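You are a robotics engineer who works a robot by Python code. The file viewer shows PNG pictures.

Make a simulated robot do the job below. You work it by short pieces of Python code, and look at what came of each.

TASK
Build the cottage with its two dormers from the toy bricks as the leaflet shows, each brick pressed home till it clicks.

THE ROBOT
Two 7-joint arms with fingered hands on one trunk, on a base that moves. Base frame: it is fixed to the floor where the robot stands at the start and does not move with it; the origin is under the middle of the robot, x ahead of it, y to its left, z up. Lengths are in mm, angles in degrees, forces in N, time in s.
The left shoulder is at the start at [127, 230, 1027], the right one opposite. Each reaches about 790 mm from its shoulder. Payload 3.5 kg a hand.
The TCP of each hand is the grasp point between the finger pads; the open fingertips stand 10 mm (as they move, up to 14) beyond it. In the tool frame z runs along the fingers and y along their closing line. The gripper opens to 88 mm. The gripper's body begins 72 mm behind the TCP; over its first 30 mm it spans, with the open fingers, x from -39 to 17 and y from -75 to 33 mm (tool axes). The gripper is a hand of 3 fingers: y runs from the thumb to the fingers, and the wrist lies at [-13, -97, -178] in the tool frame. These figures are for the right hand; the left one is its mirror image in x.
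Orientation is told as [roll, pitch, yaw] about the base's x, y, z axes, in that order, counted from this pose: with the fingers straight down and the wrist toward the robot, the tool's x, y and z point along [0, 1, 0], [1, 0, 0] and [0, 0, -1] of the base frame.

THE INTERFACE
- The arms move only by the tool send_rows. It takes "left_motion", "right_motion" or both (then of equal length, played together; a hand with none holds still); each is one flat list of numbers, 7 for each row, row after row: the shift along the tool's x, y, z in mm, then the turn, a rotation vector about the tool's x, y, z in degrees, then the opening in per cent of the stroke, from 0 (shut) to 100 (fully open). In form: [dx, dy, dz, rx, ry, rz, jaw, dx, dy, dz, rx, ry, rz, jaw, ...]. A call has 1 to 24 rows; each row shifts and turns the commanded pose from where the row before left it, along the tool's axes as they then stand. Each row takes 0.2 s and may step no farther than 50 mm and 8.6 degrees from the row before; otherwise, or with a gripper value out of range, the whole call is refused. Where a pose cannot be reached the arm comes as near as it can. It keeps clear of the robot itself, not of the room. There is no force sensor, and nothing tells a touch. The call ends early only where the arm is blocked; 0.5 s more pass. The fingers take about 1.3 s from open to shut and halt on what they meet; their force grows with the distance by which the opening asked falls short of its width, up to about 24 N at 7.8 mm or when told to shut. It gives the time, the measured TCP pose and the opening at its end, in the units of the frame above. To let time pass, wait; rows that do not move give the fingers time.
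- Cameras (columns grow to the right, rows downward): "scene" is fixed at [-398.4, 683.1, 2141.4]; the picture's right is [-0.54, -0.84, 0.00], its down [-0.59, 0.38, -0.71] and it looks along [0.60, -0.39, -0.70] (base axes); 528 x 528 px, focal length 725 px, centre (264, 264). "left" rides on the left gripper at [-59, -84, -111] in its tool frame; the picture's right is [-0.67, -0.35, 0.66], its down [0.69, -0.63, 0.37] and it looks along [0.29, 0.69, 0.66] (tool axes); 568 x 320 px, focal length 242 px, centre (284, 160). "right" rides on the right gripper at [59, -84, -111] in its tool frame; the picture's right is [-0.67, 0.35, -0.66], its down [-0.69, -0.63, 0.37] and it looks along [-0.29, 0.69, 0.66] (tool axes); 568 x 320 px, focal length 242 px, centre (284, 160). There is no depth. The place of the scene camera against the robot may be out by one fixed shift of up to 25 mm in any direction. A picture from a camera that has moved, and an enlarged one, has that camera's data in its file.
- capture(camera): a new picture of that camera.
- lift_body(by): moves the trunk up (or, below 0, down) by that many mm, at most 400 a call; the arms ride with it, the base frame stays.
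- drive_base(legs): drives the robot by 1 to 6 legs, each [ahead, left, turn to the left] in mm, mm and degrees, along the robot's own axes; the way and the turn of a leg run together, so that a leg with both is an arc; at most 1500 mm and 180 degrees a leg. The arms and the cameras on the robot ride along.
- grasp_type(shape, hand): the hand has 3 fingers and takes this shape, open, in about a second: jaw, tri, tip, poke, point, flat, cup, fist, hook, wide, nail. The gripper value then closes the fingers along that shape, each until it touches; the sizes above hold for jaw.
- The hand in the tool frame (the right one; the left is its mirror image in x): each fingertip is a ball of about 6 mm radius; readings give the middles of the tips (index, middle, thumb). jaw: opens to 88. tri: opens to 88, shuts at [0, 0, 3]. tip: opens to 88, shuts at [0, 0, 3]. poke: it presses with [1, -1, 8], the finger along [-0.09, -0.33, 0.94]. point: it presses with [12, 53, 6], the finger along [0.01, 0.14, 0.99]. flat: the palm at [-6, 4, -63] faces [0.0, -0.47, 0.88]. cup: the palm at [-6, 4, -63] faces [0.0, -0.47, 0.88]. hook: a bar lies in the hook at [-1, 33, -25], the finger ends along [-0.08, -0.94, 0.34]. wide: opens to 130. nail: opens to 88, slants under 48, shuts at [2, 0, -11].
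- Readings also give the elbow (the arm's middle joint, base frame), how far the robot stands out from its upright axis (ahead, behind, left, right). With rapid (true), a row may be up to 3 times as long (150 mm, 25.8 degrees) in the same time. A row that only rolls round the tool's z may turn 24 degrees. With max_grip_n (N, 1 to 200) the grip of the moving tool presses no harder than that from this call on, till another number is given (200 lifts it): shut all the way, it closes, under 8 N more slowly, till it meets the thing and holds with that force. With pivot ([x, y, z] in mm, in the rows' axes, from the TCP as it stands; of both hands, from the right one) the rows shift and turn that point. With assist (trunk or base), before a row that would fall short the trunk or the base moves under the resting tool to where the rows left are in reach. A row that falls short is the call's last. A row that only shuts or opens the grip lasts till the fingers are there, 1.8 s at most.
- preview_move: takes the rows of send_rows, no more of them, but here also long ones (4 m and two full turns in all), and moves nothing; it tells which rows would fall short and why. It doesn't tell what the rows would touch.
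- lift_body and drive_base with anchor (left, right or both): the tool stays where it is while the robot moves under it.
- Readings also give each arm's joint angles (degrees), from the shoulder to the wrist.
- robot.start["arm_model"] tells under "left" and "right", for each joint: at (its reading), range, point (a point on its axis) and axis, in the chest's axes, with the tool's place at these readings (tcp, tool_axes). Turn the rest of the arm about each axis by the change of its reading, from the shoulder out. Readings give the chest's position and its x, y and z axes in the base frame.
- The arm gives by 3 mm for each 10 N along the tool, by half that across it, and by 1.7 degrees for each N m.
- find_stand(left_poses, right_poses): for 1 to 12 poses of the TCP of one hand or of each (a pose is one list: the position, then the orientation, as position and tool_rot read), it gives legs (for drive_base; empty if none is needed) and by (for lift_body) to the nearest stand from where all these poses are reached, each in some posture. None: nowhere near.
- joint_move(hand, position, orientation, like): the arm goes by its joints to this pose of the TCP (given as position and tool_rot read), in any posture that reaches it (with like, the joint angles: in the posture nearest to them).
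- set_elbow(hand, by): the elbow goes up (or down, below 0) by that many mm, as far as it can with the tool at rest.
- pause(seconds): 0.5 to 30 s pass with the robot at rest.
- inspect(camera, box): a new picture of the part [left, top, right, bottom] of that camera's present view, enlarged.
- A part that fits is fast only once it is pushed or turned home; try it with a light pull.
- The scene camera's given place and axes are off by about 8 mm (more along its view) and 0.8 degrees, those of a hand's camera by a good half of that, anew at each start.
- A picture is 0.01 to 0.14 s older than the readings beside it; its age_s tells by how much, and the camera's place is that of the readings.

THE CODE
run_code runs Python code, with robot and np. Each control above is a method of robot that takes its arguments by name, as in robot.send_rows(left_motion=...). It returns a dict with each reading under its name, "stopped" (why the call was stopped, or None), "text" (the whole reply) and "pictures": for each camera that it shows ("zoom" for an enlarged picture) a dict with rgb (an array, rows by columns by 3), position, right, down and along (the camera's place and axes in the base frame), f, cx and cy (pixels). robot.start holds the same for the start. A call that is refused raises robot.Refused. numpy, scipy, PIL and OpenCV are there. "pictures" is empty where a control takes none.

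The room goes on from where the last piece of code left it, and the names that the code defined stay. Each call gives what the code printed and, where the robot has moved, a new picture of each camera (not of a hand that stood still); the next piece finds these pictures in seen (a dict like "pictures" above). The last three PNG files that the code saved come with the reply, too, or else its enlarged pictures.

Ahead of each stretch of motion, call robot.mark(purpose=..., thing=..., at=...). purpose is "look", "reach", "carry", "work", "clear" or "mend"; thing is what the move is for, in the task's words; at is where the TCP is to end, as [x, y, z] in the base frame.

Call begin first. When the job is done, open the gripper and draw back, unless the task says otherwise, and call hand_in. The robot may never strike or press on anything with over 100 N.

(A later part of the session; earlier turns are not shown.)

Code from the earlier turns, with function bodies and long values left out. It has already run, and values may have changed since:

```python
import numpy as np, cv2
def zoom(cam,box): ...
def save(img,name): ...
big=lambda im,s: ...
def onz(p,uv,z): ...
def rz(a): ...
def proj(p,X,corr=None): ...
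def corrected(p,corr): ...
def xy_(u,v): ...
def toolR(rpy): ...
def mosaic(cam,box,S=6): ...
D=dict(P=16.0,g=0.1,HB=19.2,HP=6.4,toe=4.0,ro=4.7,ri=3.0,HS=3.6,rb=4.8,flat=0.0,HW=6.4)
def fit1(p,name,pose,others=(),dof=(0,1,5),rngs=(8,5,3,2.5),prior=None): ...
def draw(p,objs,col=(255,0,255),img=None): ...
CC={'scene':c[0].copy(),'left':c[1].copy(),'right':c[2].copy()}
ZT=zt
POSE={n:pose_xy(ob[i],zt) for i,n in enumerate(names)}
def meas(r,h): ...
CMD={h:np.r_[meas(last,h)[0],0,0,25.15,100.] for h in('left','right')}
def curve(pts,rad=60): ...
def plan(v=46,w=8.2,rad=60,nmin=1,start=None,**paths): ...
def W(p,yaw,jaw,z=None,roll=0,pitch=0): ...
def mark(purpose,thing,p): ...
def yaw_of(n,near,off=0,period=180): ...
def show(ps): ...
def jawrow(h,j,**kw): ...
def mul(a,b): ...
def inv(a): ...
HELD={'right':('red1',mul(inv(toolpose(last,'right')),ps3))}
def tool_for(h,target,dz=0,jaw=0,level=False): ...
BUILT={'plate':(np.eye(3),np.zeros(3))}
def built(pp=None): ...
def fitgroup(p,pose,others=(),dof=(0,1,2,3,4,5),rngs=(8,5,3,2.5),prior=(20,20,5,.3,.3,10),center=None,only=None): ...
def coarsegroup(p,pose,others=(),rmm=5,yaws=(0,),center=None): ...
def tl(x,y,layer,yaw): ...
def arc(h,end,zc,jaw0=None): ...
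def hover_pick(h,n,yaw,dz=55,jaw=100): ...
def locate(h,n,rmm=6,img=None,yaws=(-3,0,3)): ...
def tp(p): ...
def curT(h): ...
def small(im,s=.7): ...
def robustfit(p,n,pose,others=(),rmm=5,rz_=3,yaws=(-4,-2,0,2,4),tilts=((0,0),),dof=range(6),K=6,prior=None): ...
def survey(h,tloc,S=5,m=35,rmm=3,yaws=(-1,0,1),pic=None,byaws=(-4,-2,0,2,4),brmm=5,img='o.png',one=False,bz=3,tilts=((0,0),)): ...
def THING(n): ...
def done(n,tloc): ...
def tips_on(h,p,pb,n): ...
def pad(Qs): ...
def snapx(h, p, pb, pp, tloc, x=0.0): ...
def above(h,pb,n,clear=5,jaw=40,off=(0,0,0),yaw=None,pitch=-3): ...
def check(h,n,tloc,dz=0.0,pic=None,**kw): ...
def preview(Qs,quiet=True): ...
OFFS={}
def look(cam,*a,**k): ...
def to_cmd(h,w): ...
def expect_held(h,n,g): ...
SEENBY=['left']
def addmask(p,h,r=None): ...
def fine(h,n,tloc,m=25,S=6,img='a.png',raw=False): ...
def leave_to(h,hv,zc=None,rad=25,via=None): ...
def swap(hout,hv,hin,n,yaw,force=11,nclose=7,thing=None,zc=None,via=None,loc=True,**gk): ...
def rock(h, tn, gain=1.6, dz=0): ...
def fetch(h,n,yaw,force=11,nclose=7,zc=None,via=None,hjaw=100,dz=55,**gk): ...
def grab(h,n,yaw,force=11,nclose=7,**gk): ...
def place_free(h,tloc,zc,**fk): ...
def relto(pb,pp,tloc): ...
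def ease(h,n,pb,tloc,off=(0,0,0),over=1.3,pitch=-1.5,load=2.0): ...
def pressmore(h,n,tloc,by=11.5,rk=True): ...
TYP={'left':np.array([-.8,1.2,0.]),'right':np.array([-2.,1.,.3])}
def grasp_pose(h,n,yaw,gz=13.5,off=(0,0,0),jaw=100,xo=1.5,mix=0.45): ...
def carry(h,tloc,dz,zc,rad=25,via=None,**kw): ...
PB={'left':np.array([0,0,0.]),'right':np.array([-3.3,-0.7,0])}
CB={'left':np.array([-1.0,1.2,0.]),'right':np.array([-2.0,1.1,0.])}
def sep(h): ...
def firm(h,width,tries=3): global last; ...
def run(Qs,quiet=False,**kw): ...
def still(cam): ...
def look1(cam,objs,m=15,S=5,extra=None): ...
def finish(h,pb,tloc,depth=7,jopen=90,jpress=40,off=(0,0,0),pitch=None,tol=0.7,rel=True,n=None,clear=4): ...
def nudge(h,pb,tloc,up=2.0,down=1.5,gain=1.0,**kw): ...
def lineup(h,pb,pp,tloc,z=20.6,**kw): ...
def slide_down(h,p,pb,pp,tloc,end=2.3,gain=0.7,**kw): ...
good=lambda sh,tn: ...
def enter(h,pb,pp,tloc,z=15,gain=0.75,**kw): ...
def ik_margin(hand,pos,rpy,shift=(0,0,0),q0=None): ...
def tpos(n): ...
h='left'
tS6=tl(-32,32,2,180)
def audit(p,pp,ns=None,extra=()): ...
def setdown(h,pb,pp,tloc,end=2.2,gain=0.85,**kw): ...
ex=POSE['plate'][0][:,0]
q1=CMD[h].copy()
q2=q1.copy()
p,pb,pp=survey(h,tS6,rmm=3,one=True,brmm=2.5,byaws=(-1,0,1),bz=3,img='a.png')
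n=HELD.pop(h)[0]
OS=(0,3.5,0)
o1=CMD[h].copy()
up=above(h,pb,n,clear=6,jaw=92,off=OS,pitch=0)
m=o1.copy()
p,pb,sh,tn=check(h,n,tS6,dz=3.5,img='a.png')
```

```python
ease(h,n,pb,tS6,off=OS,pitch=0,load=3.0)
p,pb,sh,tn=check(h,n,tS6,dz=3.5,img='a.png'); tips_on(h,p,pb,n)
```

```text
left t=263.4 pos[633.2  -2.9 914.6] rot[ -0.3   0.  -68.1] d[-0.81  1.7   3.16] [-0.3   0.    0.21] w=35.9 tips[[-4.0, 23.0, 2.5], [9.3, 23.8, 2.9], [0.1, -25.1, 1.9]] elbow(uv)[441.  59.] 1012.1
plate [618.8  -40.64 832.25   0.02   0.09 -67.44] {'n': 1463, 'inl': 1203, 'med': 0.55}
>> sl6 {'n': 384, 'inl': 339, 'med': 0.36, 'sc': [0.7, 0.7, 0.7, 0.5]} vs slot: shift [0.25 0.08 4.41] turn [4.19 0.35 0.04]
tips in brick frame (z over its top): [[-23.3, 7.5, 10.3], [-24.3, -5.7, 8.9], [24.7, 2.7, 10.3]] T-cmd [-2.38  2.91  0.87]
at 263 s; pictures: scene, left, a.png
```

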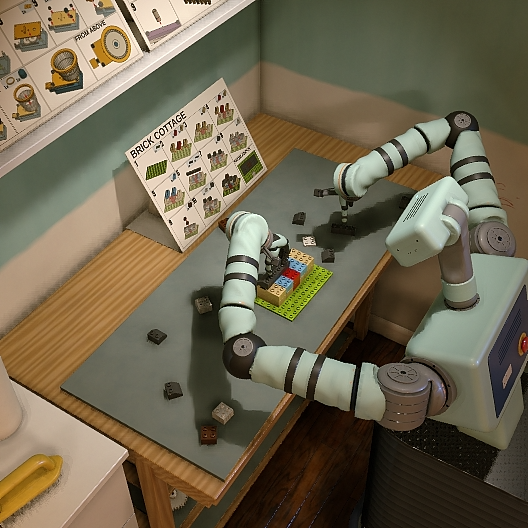

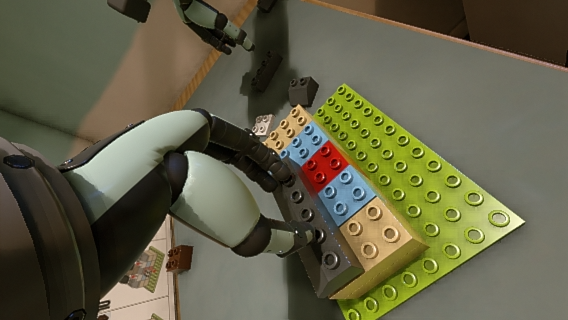

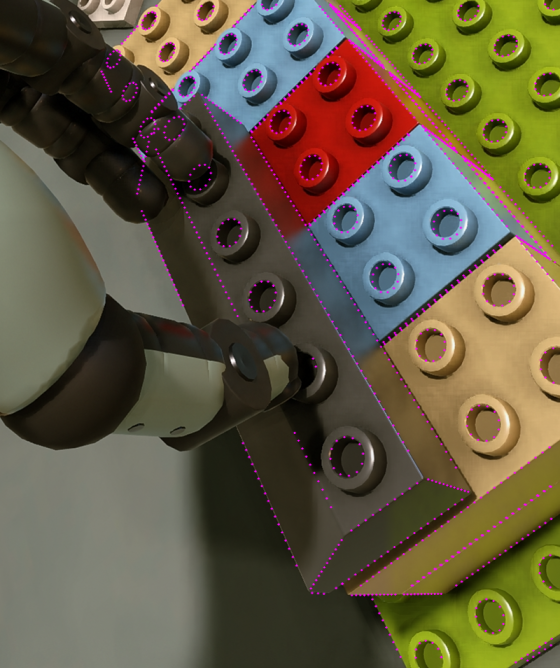

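```python
ey=POSE['plate'][0][:,1]; q0=CMD[h].copy()
Q=[q0+np.r_[ey*a-[0,0,b],0,0,0,0] for a,b in((1.5,2),(2.2,6),(2.6,10),(2.8,13.5))]
run({h:np.array(Q)})
p,pb,sh,tn=check(h,n,tS6,dz=1,img='a.png'); tips_on(h,p,pb,n); audit(p,POSE['plate'],['blue2','red2','tanD'],extra=[(n,pb)])
```

```text
left t=264.5 pos[632.7  -3.3 910. ] rot[ -0.1   0.5 -68. ] d[-3.9   0.23 12.06] [-0.1   0.5   0.31] w=36.9 tips[[-5.1, 23.8, 2.9], [9.3, 23.8, 2.9], [-0.8, -25.3, 3.5]] elbow(uv)[440.  54.] 1014.5
plate [618.83 -39.93 831.99   0.05   0.17 -67.43] {'n': 1508, 'inl': 1217, 'med': 0.57}
>> sl6 {'n': 233, 'inl': 186, 'med': 0.44, 'sc': [0.41, 0.38, 0.37, 0.37]} vs slot: shift [-1.23 -1.    4.57] turn [ 1.25 -0.52  0.25]
tips in brick frame (z over its top): [[-25.8, 8.7, 6.2], [-26.0, -5.7, 5.9], [23.2, 3.6, 6.2]] T-cmd [-4.63  2.75 11.52]
red2    dz 1.01 tilt [ 0.24 -1.9 ] {'n': 202, 'inl': 147, 'med': 0.69}
tanD    dz -0.32 tilt [0.03 0.18] {'n': 211, 'inl': 179, 'med': 0.53}
blue2   dz -0.07 tilt [-0.17  0.79] {'n': 222, 'inl': 210, 'med': 0.42}
at 265 s; pictures: scene, a.png
```

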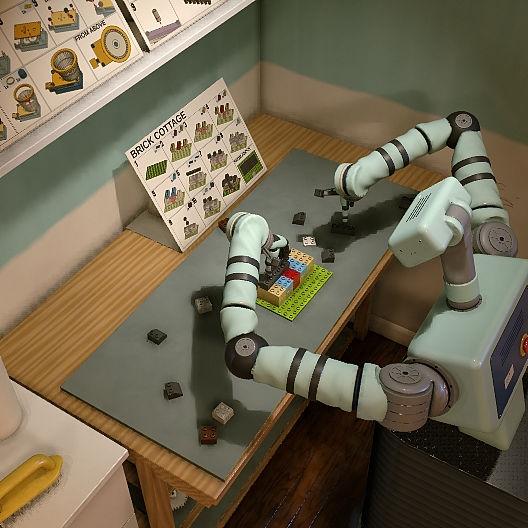

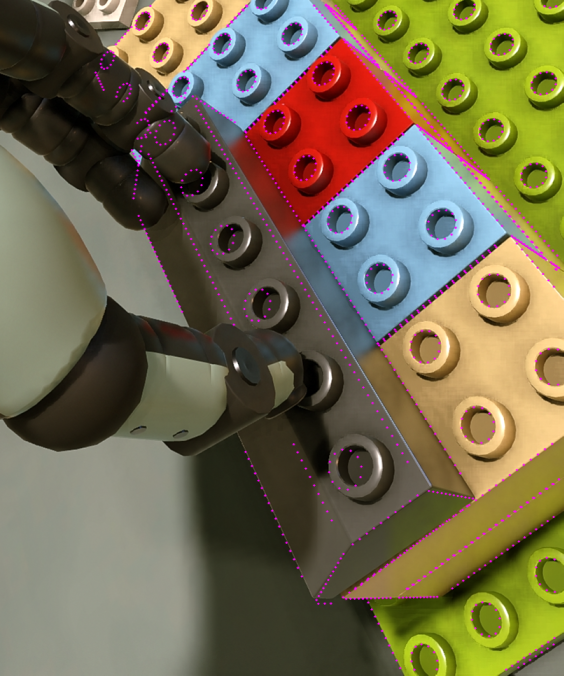

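```python
def _check(h,n,tloc,S=5,m=35,rmm=3,dz=0.0,yaws=(-1,0,1),img='o.png',pic=None):
    tg=mul(POSE['plate'],(tloc[0],tloc[1]+[0,0,dz])); p=pic or look(h,[(n,tg)],S=S,m=m)
    if h!='scene': addmask(p,h)
    sv=BUILT.pop(n,None)
    pp=coarsegroup(p,POSE['plate'],[(n,tg)],rmm=rmm,yaws=yaws,center=tg[1]); tg=mul(pp,(tloc[0],tloc[1]+[0,0,dz]))
    pp,i2=fitgroup(p,pp,[(n,tg)],center=tg[1],rngs=(10,8,5,3,2.5,2.5)); oth=built(pp)
    tilts=((0,0),(0,2.5),(0,-2.5),(3.5,0),(-3.5,0),(7,0),(-7,0))
    pb,i1=robustfit(p,n,mul(pp,(tloc[0],tloc[1]+[0,0,max(1.5,dz)])),oth,rmm=2,rz_=3,yaws=(-1,0,1),tilts=tilts,prior=[3,3,5,6,6,3],K=10)
    sh,tn=relto(pb,pp,tloc)
    print('plate',show(pp),i2); print('>>',n,i1,'vs slot: shift',sh,'turn',tn)
    if img: save(small(draw(p,oth+[(n,pb)])),img)
    if sv is not None: BUILT[n]=sv
    if h!='scene' and i2['inl']>0.6*i2['n']: POSE['plate']=pp
    return p,pb,sh,tn
p,pb,sh,tn=_check(h,n,tS6,pic=p,img='a.png'); tips_on(h,p,pb,n)
```

```text
plate [618.83 -39.93 831.99   0.04   0.15 -67.43] {'n': 1483, 'inl': 1208, 'med': 0.58}
>> sl6 {'n': 392, 'inl': 346, 'med': 0.34, 'sc': [0.7, 0.7, 0.7, 0.7]} vs slot: shift [0.02 0.07 2.55] turn [ 5.28 -1.13  0.07]
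tips in brick frame (z over its top): [[-24.9, 7.8, 8.6], [-25.1, -6.6, 7.3], [24.1, 2.8, 8.8]] T-cmd [-4.63  2.75 11.52]
at 265 s; pictures: a.png
```

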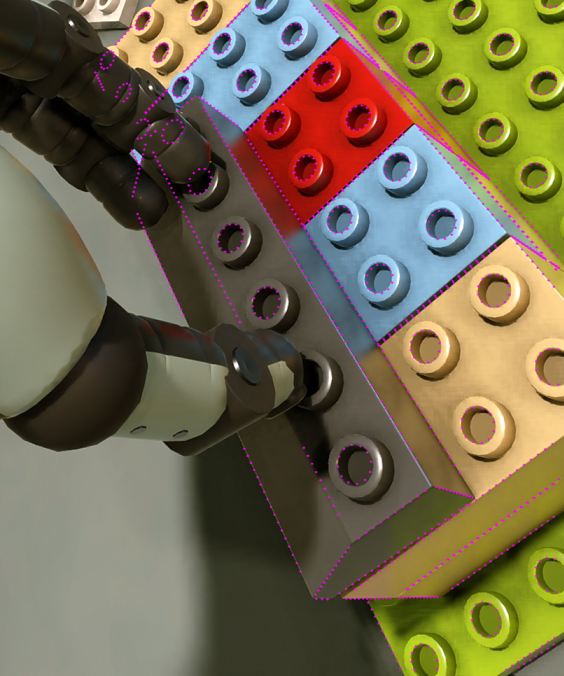

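```python
def tip_pose(h,P_,yaw,jaw,mid,pitch=0,roll=0):
    return to_cmd(h,W(np.array(P_)-toolR([roll,pitch,yaw])@np.array(mid,float),yaw,jaw,pitch=pitch,roll=roll))
seat=mul(POSE['plate'],tS6); OFFS[h]=np.array([2.0,-2.8,0.3])
yw=show(POSE['plate'])[5]+5.9; mid=(-2.5,-0.5,2.6)
c_=seat[1]+seat[0]@[0,-7.0,D['HB']+2.2]       # ball centres when the slope is home
a=CMD[h].copy(); a[2]+=16
b=tip_pose(h,c_+[0,0,13],yw,40,mid)
Q=[a,b]+[tip_pose(h,c_+[0,0,z],yw,40,mid) for z in(6,2,-2,-6)]
run({h:np.array(Q)})
p,pb,sh,tn=check(h,n,tS6,dz=1,img='a.png'); tips_on(h,p,pb,n)
```

```text
left t=266.4 pos[647.3   5.8 905.2] rot[  0.1  -0.5 -61.4] d[ 0.29  3.43 10.47] [ 0.1  -0.5   0.13] w=36.0 tips[[-4.3, 23.3, 3.5], [9.3, 23.8, 2.9], [0.6, -24.2, 2.3]] elbow(uv)[441.  58.] 1008.3
plate [620.53 -38.93 833.05   0.04   0.23 -67.6 ] {'n': 1608, 'inl': 1297, 'med': 0.5}
>> sl6 {'n': 452, 'inl': 413, 'med': 0.4, 'sc': [0.74, 0.74, 0.74, 0.74]} vs slot: shift [-0.01  0.04  2.09] turn [ 5.35 -0.54  0.02]
tips in brick frame (z over its top): [[-22.1, -9.3, 0.8], [-21.1, -22.8, 0.1], [25.7, -9.1, 1.8]] T-cmd [-1.2   5.37  9.07]
at 266 s; pictures: scene, left, a.png
```

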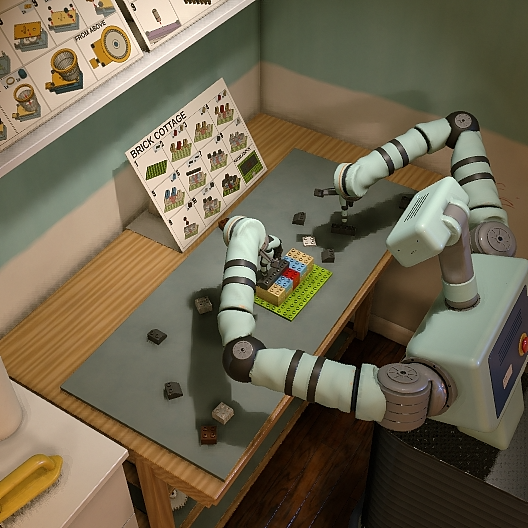

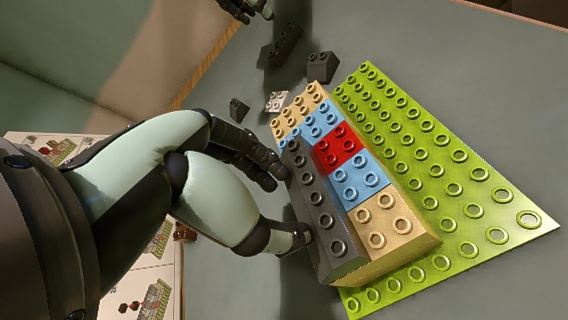

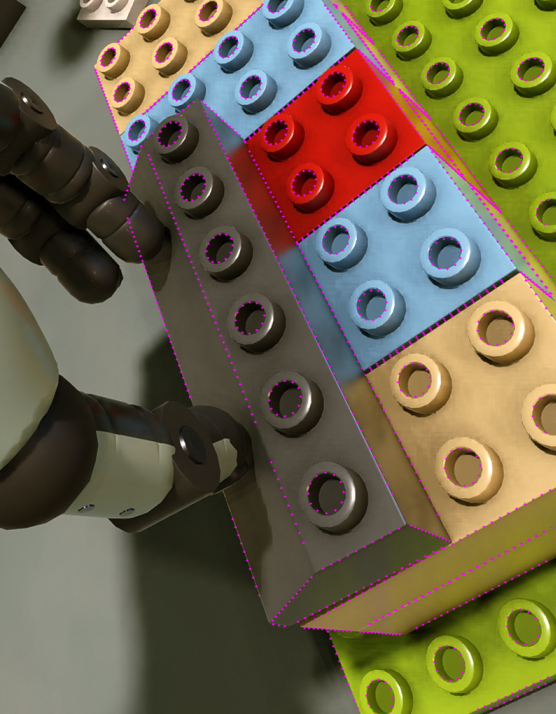

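```python
ey=POSE['plate'][0][:,1]; ex=POSE['plate'][0][:,0]; q0=CMD[h].copy()
Q=[q0+np.r_[ey*a-ex*a*0.5-[0,0,b],0,0,0,0] for a,b in((1.3,2.5),(2.5,5))]
run({h:np.array(Q)})
p,pb,sh,tn=check(h,n,tS6,dz=1,img='a.png'); tips_on(h,p,pb,n)
```

```text
left t=267.3 pos[650.8   8.  900.6] rot[  0.2  -0.4 -61.4] d[ 1.95  3.52 10.86] [ 0.2  -0.4   0.13] w=33.8 tips[[-4.2, 24.0, 4.2], [9.3, 23.8, 2.9], [0.6, -24.2, 2.3]] elbow(uv)[438.  58.] 1008.0
plate [617.74 -40.27 831.73  -0.06   0.24 -67.66] {'n': 1423, 'inl': 1160, 'med': 0.53}
>> sl6 {'n': 463, 'inl': 424, 'med': 0.41, 'sc': [0.75, 0.75, 0.75, 0.75]} vs slot: shift [-0.09 -0.04  0.52] turn [0.16 0.8  0.06]
tips in brick frame (z over its top): [[-21.2, -14.0, -2.2], [-19.5, -27.4, -0.9], [27.3, -13.7, -1.5]] T-cmd [-0.31  5.52  7.61]
at 267 s; pictures: scene, left, a.png
```

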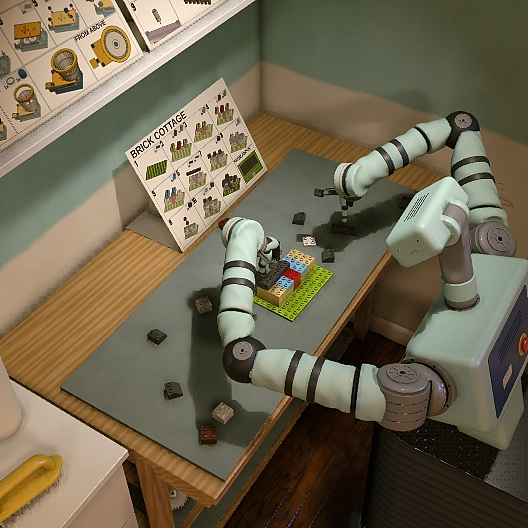

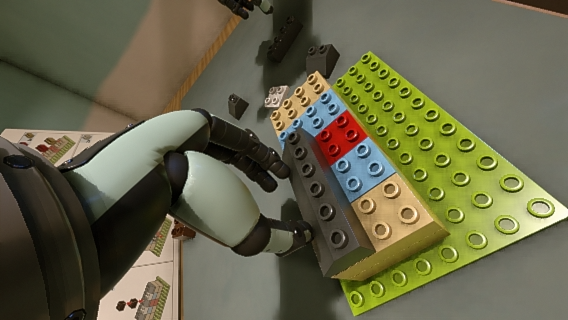

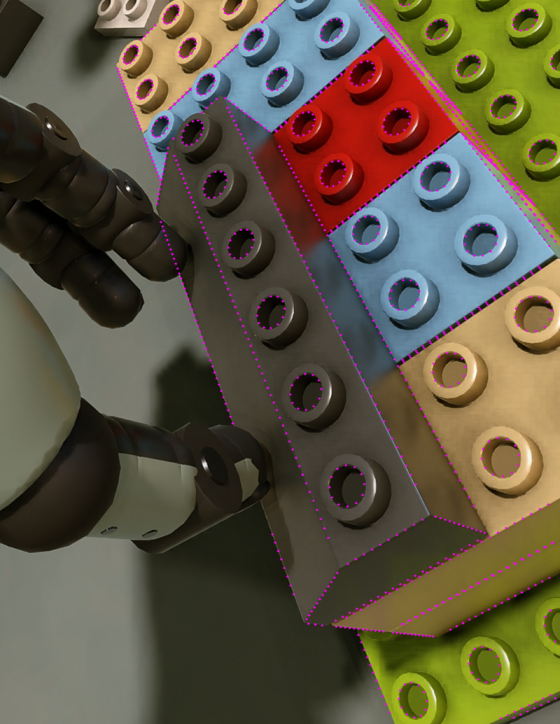

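```python
seat=mul(POSE['plate'],tS6); OFFS[h]=np.array([2.0,-2.8,0.3])
c_=seat[1]+seat[0]@[16,4.5,D['HB']+9.6]
a=CMD[h].copy(); a[2]+=14; a2=a.copy(); a2[2]=tip_pose(h,c_+[0,0,8],yw,40,mid)[2]
Q=[a,a2]+[tip_pose(h,c_+[0,0,z],yw,40,mid,pitch=-1) for z in(6,1,-4,-8,-12)]
run({h:np.array(Q)})
p,pb,sh,tn=check(h,n,tS6,dz=1,img='a.png'); tips_on(h,p,pb,n); audit(p,POSE['plate'],['blue2','blue1','red2','tanD'],extra=[(n,pb)])
```

```text
left t=269.3 pos[628.3  13.9 908.6] rot[ -0.2  -2.  -61.6] d[-1.23  1.58 12.65] [-0.2  -1.   -0.07] w=35.9 tips[[-5.4, 22.1, 2.1], [9.3, 23.8, 2.9], [2.3, -25.5, 3.0]] elbow(uv)[430.  81.] 1005.9
plate [615.11 -42.45 832.25  -0.09   0.17 -67.1 ] {'n': 1464, 'inl': 1224, 'med': 0.5}
>> sl6 {'n': 412, 'inl': 373, 'med': 0.3, 'sc': [0.69, 0.69, 0.69, 0.69]} vs slot: shift [-0.2  -0.12  0.57] turn [0.03 0.76 0.13]
tips in brick frame (z over its top): [[-6.7, 1.3, 9.5], [-7.1, -13.5, 8.7], [41.3, -1.9, 6.1]] T-cmd [-1.62  2.15 11.1 ]
red2    dz -0.05 tilt [-0.02 -0.3 ] {'n': 210, 'inl': 191, 'med': 0.55}
tanD    dz -0.25 tilt [0.2  0.21] {'n': 172, 'inl': 154, 'med': 0.37}
blue1   dz 0.00 tilt [0.05 0.57] {'n': 238, 'inl': 228, 'med': 0.32}
blue2   dz -0.05 tilt [-0.14  0.45] {'n': 197, 'inl': 190, 'med': 0.4}
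at 269 s; pictures: scene, left, a.png
```

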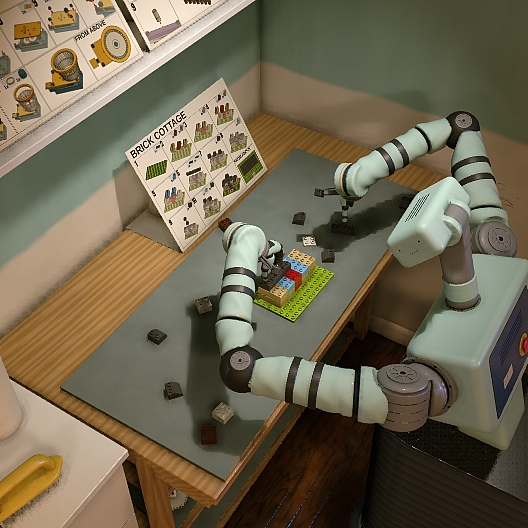

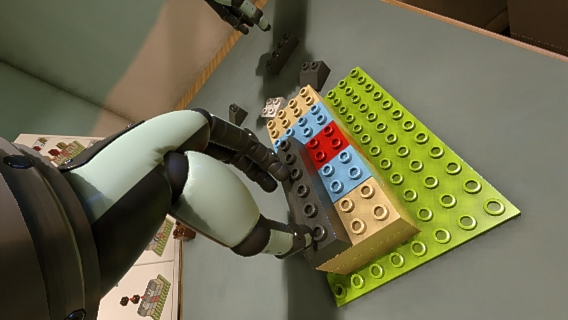

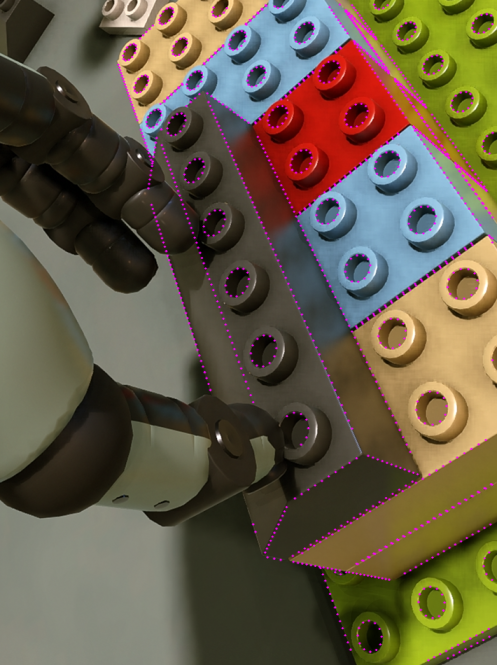

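```python
def crop(p,X,r=160,s=2.5,g=0.6):
    u=proj(p,np.array(X)).astype(int); im=p['rgb'][max(u[1]-r,0):u[1]+r,max(u[0]-r,0):u[0]+r]; return big((255*(im/255.)**g).astype(np.uint8),s)
seat=mul(POSE['plate'],tS6); Xe=seat[1]+seat[0]@[48,0,0]
u=proj(corrected(robot.capture(camera=h)['pictures'][h],CC[h]),Xe)
z=zoom(h,[u[0]-47,u[1]-32,u[0]+47,u[1]+21]); save(big((255*(z['rgb']/255.)**0.6).astype(np.uint8),2),'a.png')
Sz=look('scene',[('plate',POSE['plate']),('sl6',seat)],S=6,m=4); save(big(Sz['rgb'],1.5),'b.png')
```

```text
at 269 s; pictures: a.png, b.png
```

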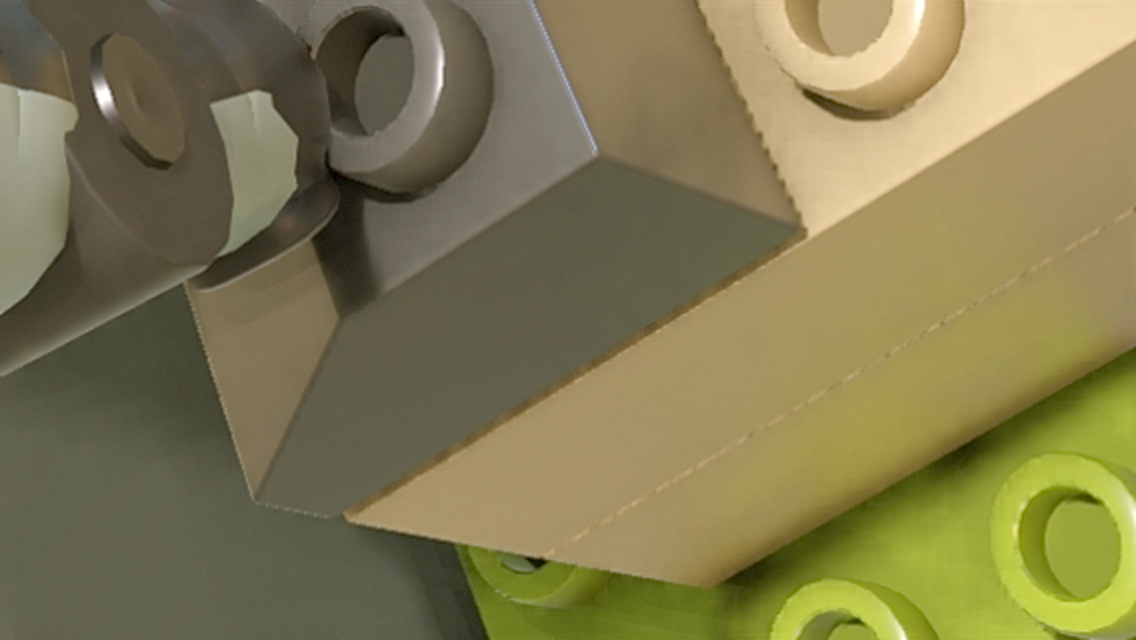

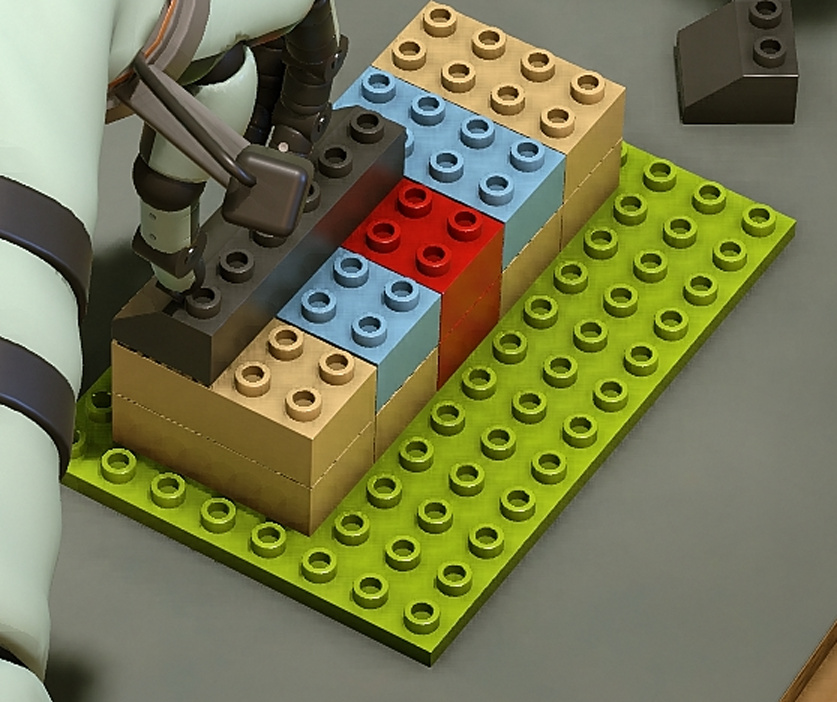

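```python
q0=CMD[h].copy(); q1=q0.copy(); q1[4]-=2.2; q2=q0.copy(); q2[4]-=4.5; q2[2]-=0.5
run({h:np.array([q1,q2])})
p,pb,sh,tn=check(h,n,tS6,dz=0.5,img='a.png'); tips_on(h,p,pb,n)
```

```text
left t=270.2 pos[627.8  17.3 908.5] rot[  0.   -5.4 -61.6] d[-1.73  4.98 13.05] [ 0.    0.1  -0.07] w=34.8 tips[[-4.8, 24.0, 3.9], [9.3, 23.8, 2.9], [0.8, -23.7, 1.6]] elbow(uv)[428.  89.] 995.0
plate [613.85 -42.93 833.25  -0.07   0.06 -67.18] {'n': 1521, 'inl': 1304, 'med': 0.45}
>> sl6 {'n': 418, 'inl': 380, 'med': 0.23, 'sc': [0.75, 0.75, 0.75, 0.75]} vs slot: shift [-0.07 -0.03  0.25] turn [0.34 0.19 0.07]
tips in brick frame (z over its top): [[-5.7, 0.2, 8.8], [-4.1, -13.8, 9.7], [42.3, -0.8, 6.4]] T-cmd [-3.89  4.79 11.98]
at 270 s; pictures: scene, left, a.png
```

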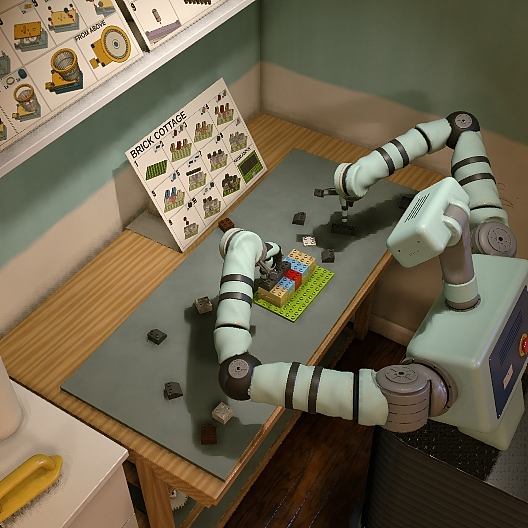

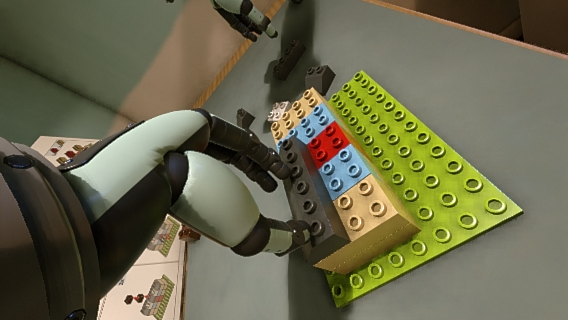

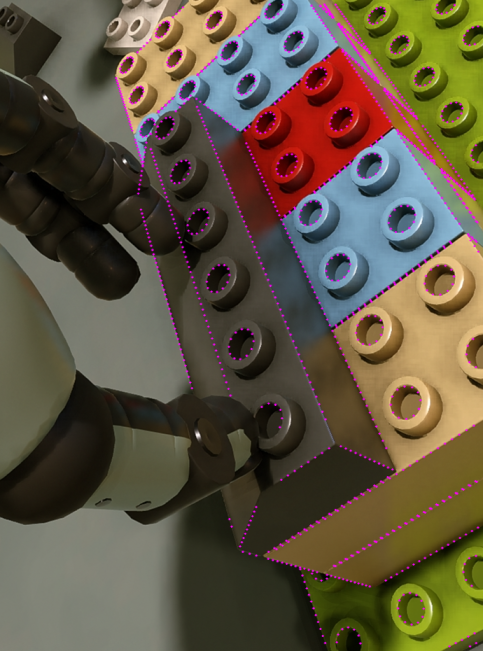

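```python
def peek(h,X,name,w=94,g=0.6,s=2):
    u=proj(corrected(robot.capture(camera=h)['pictures'][h],CC[h]),np.array(X)); H,Wd=(528,528) if h=='scene' else (320,568); hh=w*H/Wd
    x0=float(np.clip(u[0]-w/2,0,Wd-w)); y0=float(np.clip(u[1]-hh/2,0,H-hh))
    z=zoom(h,[x0,y0,x0+w,y0+hh]); im=big((255*(z['rgb']/255.)**g).astype(np.uint8),s)
    if name: save(im,name)
    return im
seat=mul(POSE['plate'],tS6)
peek(h,seat[1]+seat[0]@[48,3,0],'a.png'); peek(h,seat[1]+seat[0]@[-28,16,0],'b.png'); _=0
```

```text
at 270 s; pictures: a.png, b.png
```

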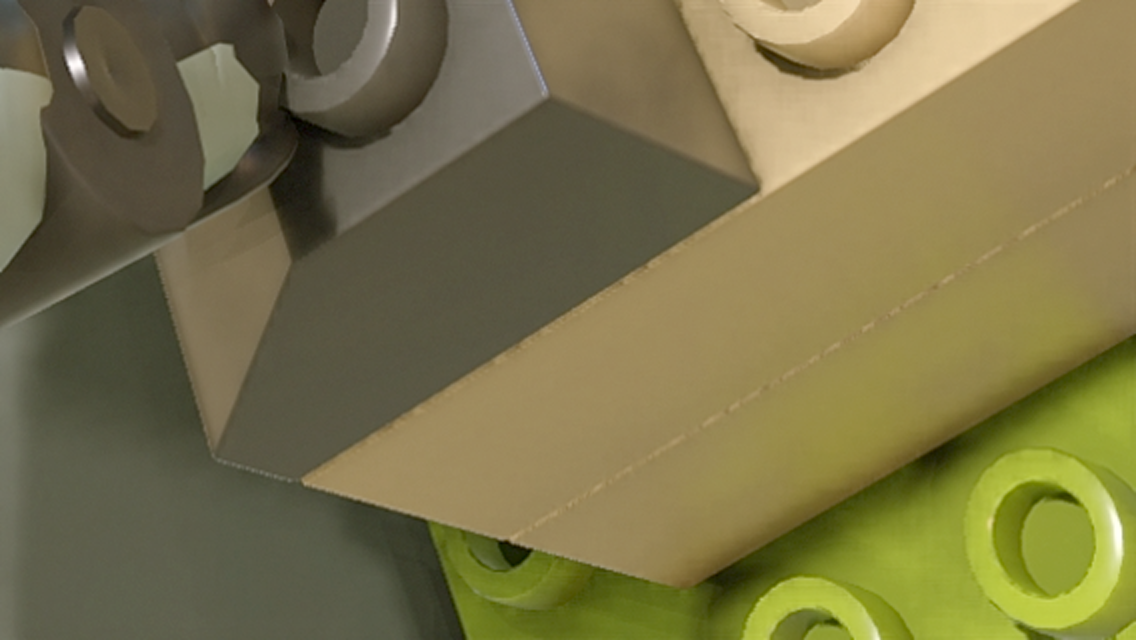

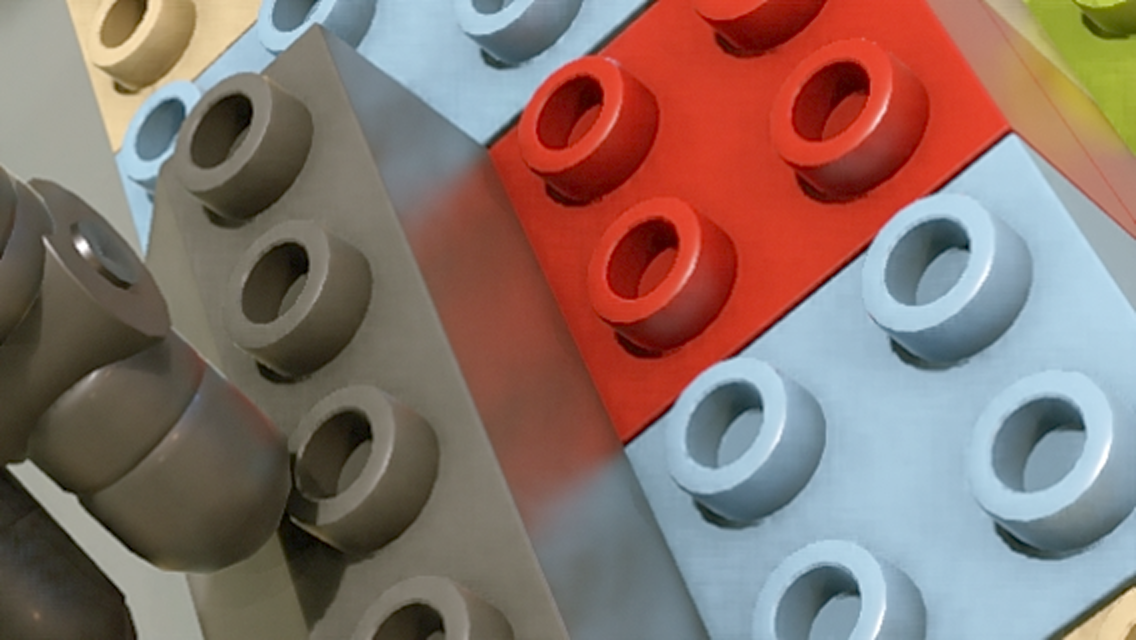

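```python
done('sl6',tS6)
locate('right','sl4',img='b.png')
TYP['right']=np.array([-0.5,3.5,-1.5]); TYP['left']=np.array([-1.3,2.3,0])
g=grasp_pose('right','sl4',yaw_of('sl4',-45,off=90),gz=11.3,jaw=56,mix=0); g[4]=4; print(g,OFFS['right'])
hvL=hover_pick('left','s4',yaw_of('s4',22),jaw=62)
QR=plan(right=[g],v=25,nmin=3)['right']; QL=leave_to('left',hvL)
Qs=pad({'left':QL,'right':QR}); r=preview(Qs); assert 'every row' in r['text']
mark('reach','2x4 roof slope',g); run(Qs)
p=addmask(look('right',[('sl4',POSE['sl4'])],S=5,m=25),'right'); ps,info=robustfit(p,'sl4',POSE['sl4'],dof=(0,1,2,5),rmm=4,yaws=(-1,0,1)); print(show(ps),info); tips_on('right',p,ps,'sl4')
save(small(draw(p,[('sl4',ps)],img=(255*(p['rgb']/255.)**0.6).astype(np.uint8))),'a.png')
```

```text
sl4 was [ 715.72 -276.08  832.68    0.      0.     44.95] seen [ 715.47 -274.62  833.46    0.      0.     45.1 ] {'n': 267, 'inl': 228, 'med': 0.55}
[ 718.5  -278.32  845.69    0.      4.    -44.9    56.  ] [ 1.97 -4.76  0.93]
13 rows: every row is in reach
left t=273.9 pos[653.2 313.2 902.1] rot[-0.1  0.1 21.6] d[-1.92  1.61  0.42] [-0.1   0.1  -0.24] w=55.3 tips[[-5.9, 33.1, 4.1], [8.9, 33.4, 3.6], [-0.6, -32.9, 1.7]] elbow(uv)[382. 171.] 1047.0
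right t=273.9 pos[ 718.9 -274.   843.5] rot[ -0.4   3.9 -44.5] d[ 0.4   4.32 -2.19] [-0.4 -0.1  0.4] w=48.9 tips[[5.6, 29.7, 2.8], [-8.8, 30.4, 2.6], [0.5, -31.0, 1.6]] elbow(uv)[ 319. -697.] 1125.6
[ 716.69 -276.78  831.01    0.      0.     45.08] {'n': 190, 'inl': 143, 'med': 0.51, 'sc': [0.54, 0.54, 0.54, 0.54]}
tips in brick frame (z over its top): [[9.1, -27.6, -11.5], [-5.3, -28.4, -11.2], [3.5, 32.8, -6.0]] T-cmd [-0.77  5.13 -2.53]
at 274 s; pictures: scene, right, left, b.png, a.png
```

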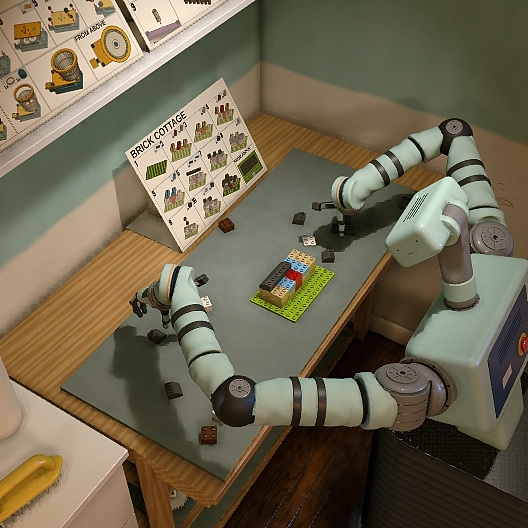

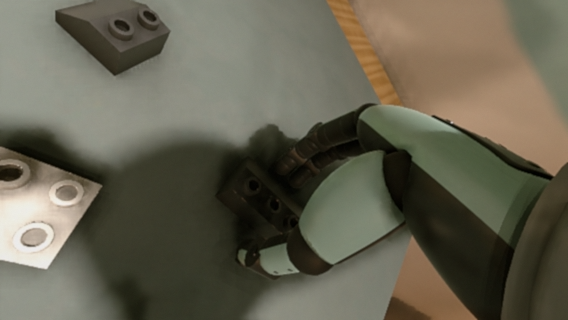

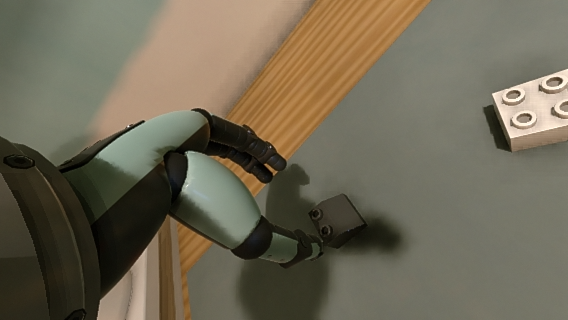

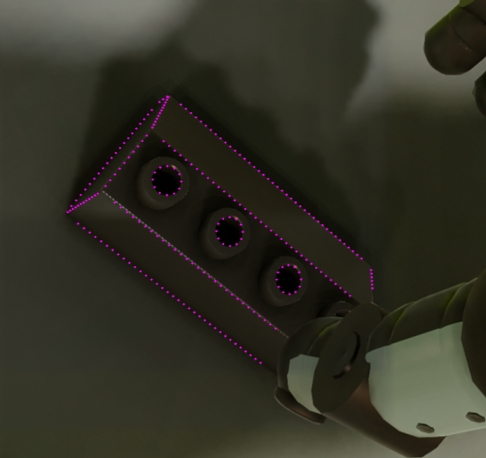

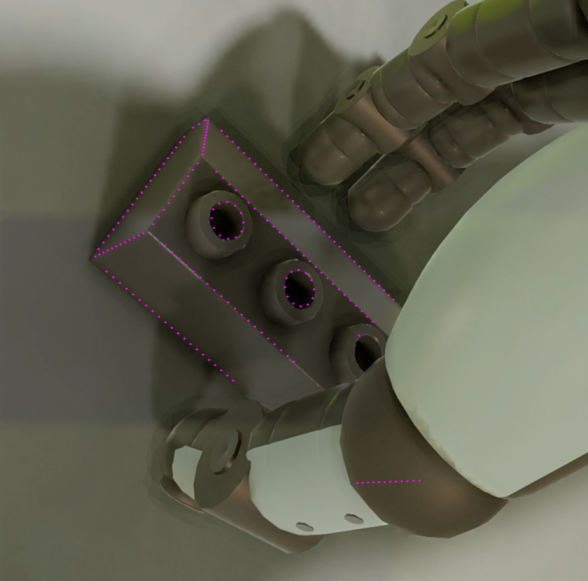

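```python
h='right'; ps0=(ps[0],np.r_[onz(p,proj(p,ps[1]+[0,0,15]),ZT-0.3+15)[:2],ZT-0.3]); HELD[h]=('sl4',mul(inv(tp(p)),ps0))
c_=CMD[h].copy(); c_[6]=0
run({h:np.array([c_,c_,c_])},max_grip_n=8)
def bright(p,g=0.6): return (255*(p['rgb']/255.)**g).astype(np.uint8)
def inhand(h,img='a.png',rmm=5,tilts=((0,0),),rz_=2):
    n,inh=HELD[h]; ps=mul(curT(h),inh); p=addmask(look1(h,[(n,ps)],m=12),h)
    ps2,info=robustfit(p,n,ps,rmm=rmm,rz_=rz_,yaws=(-6,-3,0,3,6),tilts=tilts); HELD[h]=(n,mul(inv(tp(p)),ps2)); print(n,show(ps2),info,'in hand',show(HELD[h][1])); tips_on(h,p,ps2,n)
    if img: save(small(draw(p,[(n,ps2)],img=bright(p))),img)
    return p,ps2
p,ps=inhand(h)
```

```text
right t=275.8 pos[ 718.9 -274.   843.3] rot[ -0.4   3.9 -44.5] d[ 0.4   4.32 -2.39] [-0.4 -0.1  0.4] w=26.6 tips[[4.8, 19.3, 3.5], [-8.9, 18.1, 3.1], [0.2, -20.5, 1.9]] elbow(uv)[ 319. -697.] 1125.6
sl4 [ 715.19 -274.81  832.31    1.73    0.49   43.65] {'n': 165, 'inl': 128, 'med': 0.5, 'sc': [0.5, 0.5, 0.5, 0.5]} in hand [ -2.74   0.1   10.64 177.7    0.09   1.93]
tips in brick frame (z over its top): [[8.2, -19.2, -12.3], [-5.5, -18.5, -11.9], [2.3, 20.3, -9.1]] T-cmd [-0.87  5.06 -2.77]
at 276 s; pictures: scene, right, a.png
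```

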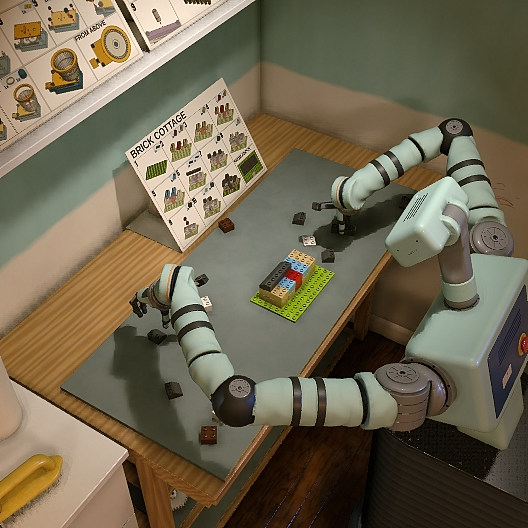

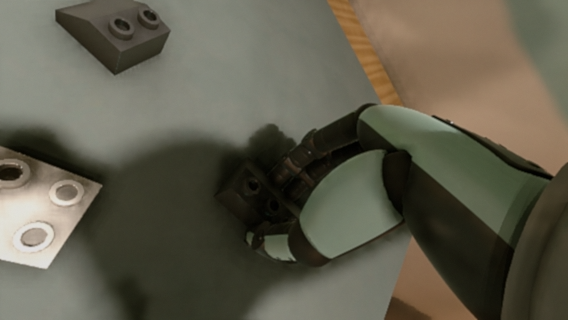

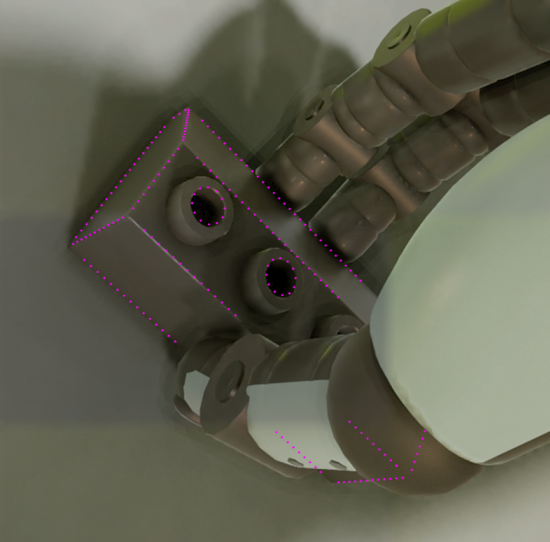

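```python
ps1,info=fit1(p,'sl4',(rz(show(ps)[5]),ps[1]),dof=(0,1,2,5),rngs=(8,5,3,2.5),prior=[5,5,.7,1,1,5]); print(show(ps1),info); HELD[h]=('sl4',mul(inv(tp(p)),ps1))
def carry(h,tloc,dz,zc,rad=25,via=None,level=True,off=(0,0),slow=False,yawto=None,**kw):
    if SEENBY[0]!=h: POSE['plate']=(POSE['plate'][0],POSE['plate'][1]+PB[h]-PB[SEENBY[0]]); SEENBY[0]=h
    pp=POSE['plate']; POSE['plate']=(rz(show(pp)[5]),np.r_[pp[1][:2],ZT])
    hv=tool_for(h,mul(POSE['plate'],(tloc[0],tloc[1]+[off[0],off[1],0])),dz=dz,level=level); hv[:3]-=CB[h]
    if yawto is not None: hv[5]+=360*np.round((yawto-hv[5])/360)
    pts=arc(h,hv,zc)
    if via is not None:
        b=(pts[0]+pts[1])/2; b[:2]=xy_(*via[:2])
        if len(via)>2: b[5]=via[2]
        pts=[pts[0]]+list(curve([pts[0],b,pts[1]],400)[1:-1])+pts[1:]
    Qs=plan(**{h:pts},rad=rad,v=34 if slow else 46)
    if slow: Qs[h]=np.vstack([CMD[h]+[0,0,3,0,0,0,0],Qs[h]])
    r=preview(Qs)
    if 'every row is in reach' not in r['text']: save(np.zeros((8,8,3),np.uint8),'a.png'); raise RuntimeError('reach')
    mark('carry',THING(HELD[h][0]),hv); run(Qs)
    return survey(h,tloc,rmm=5,one=True,**kw)
_draw=draw
def draw(p,objs,col=(255,0,255),img=None): return _draw(p,objs,col,bright(p,0.7) if img is None else img)
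CB['right']=np.array([-1.5,4.0,-1.5]); tS4=tl(48,32,2,180)
p,pb,pp=carry(h,tS4,14,ZT+82,level=False,off=(4,0),slow=True,img='a.png',tilts=((0,0),(4,0),(-4,0)))
```

```text
[ 715.4  -274.53  833.11    0.      0.     43.74] {'n': 146, 'inl': 134, 'med': 0.46}
13 rows: every row is in reach
right t=278.9 pos[661.1 -75.  903.1] rot[-0.5  4.4 24.7] d[-0.22  5.62  0.27] [-0.05  0.36  0.07] w=0.0 tips[[4.8, 3.0, 3.9], [-9.5, 0.9, 2.3], [0.4, -3.8, 2.8]] elbow(uv)[ 382. -633.] 1112.6
sl4 {'n': 85, 'inl': 54, 'med': 0.79, 'sc': [0.17, 0.16, 0.16, 0.16]} in hand [  4.72  -1.94  12.22 172.61  -0.13   0.25]
plate [614.17 -40.91 832.73   0.2    0.11 -66.25] {'n': 840, 'inl': 625, 'med': 0.73} T-cmd [-1.73  4.95 -0.89]
>> vs slot: shift [-2.56 -7.17 12.29] turn [ 2.84 -0.72  0.71]
at 280 s; pictures: scene, right, a.png
```

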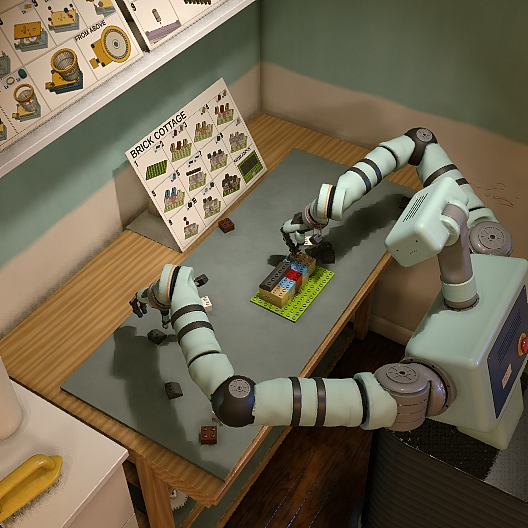

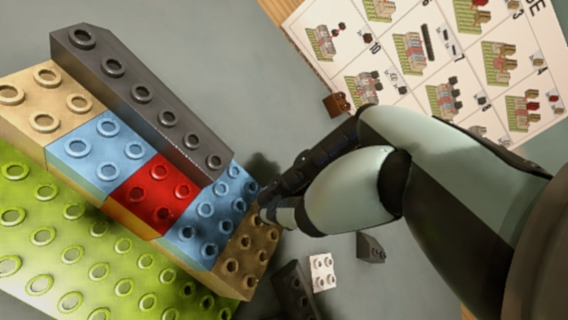

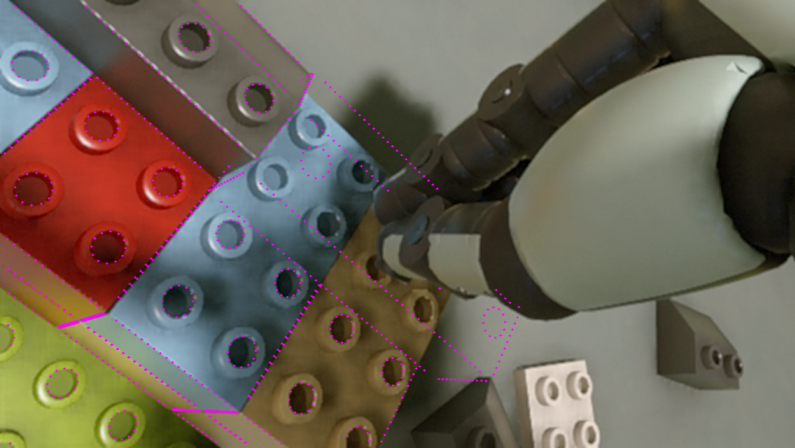

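```python
del HELD['right']
Rz=mosaic('right',[250,215,400,320],6); Rz['cam']='right'; save(bright(Rz,0.7),'a.png')
Sz=mosaic('scene',[280,195,368,283],6); save(big(bright(Sz,0.7),1.7),'b.png')
```

```text
at 282 s; pictures: a.png, b.png
```

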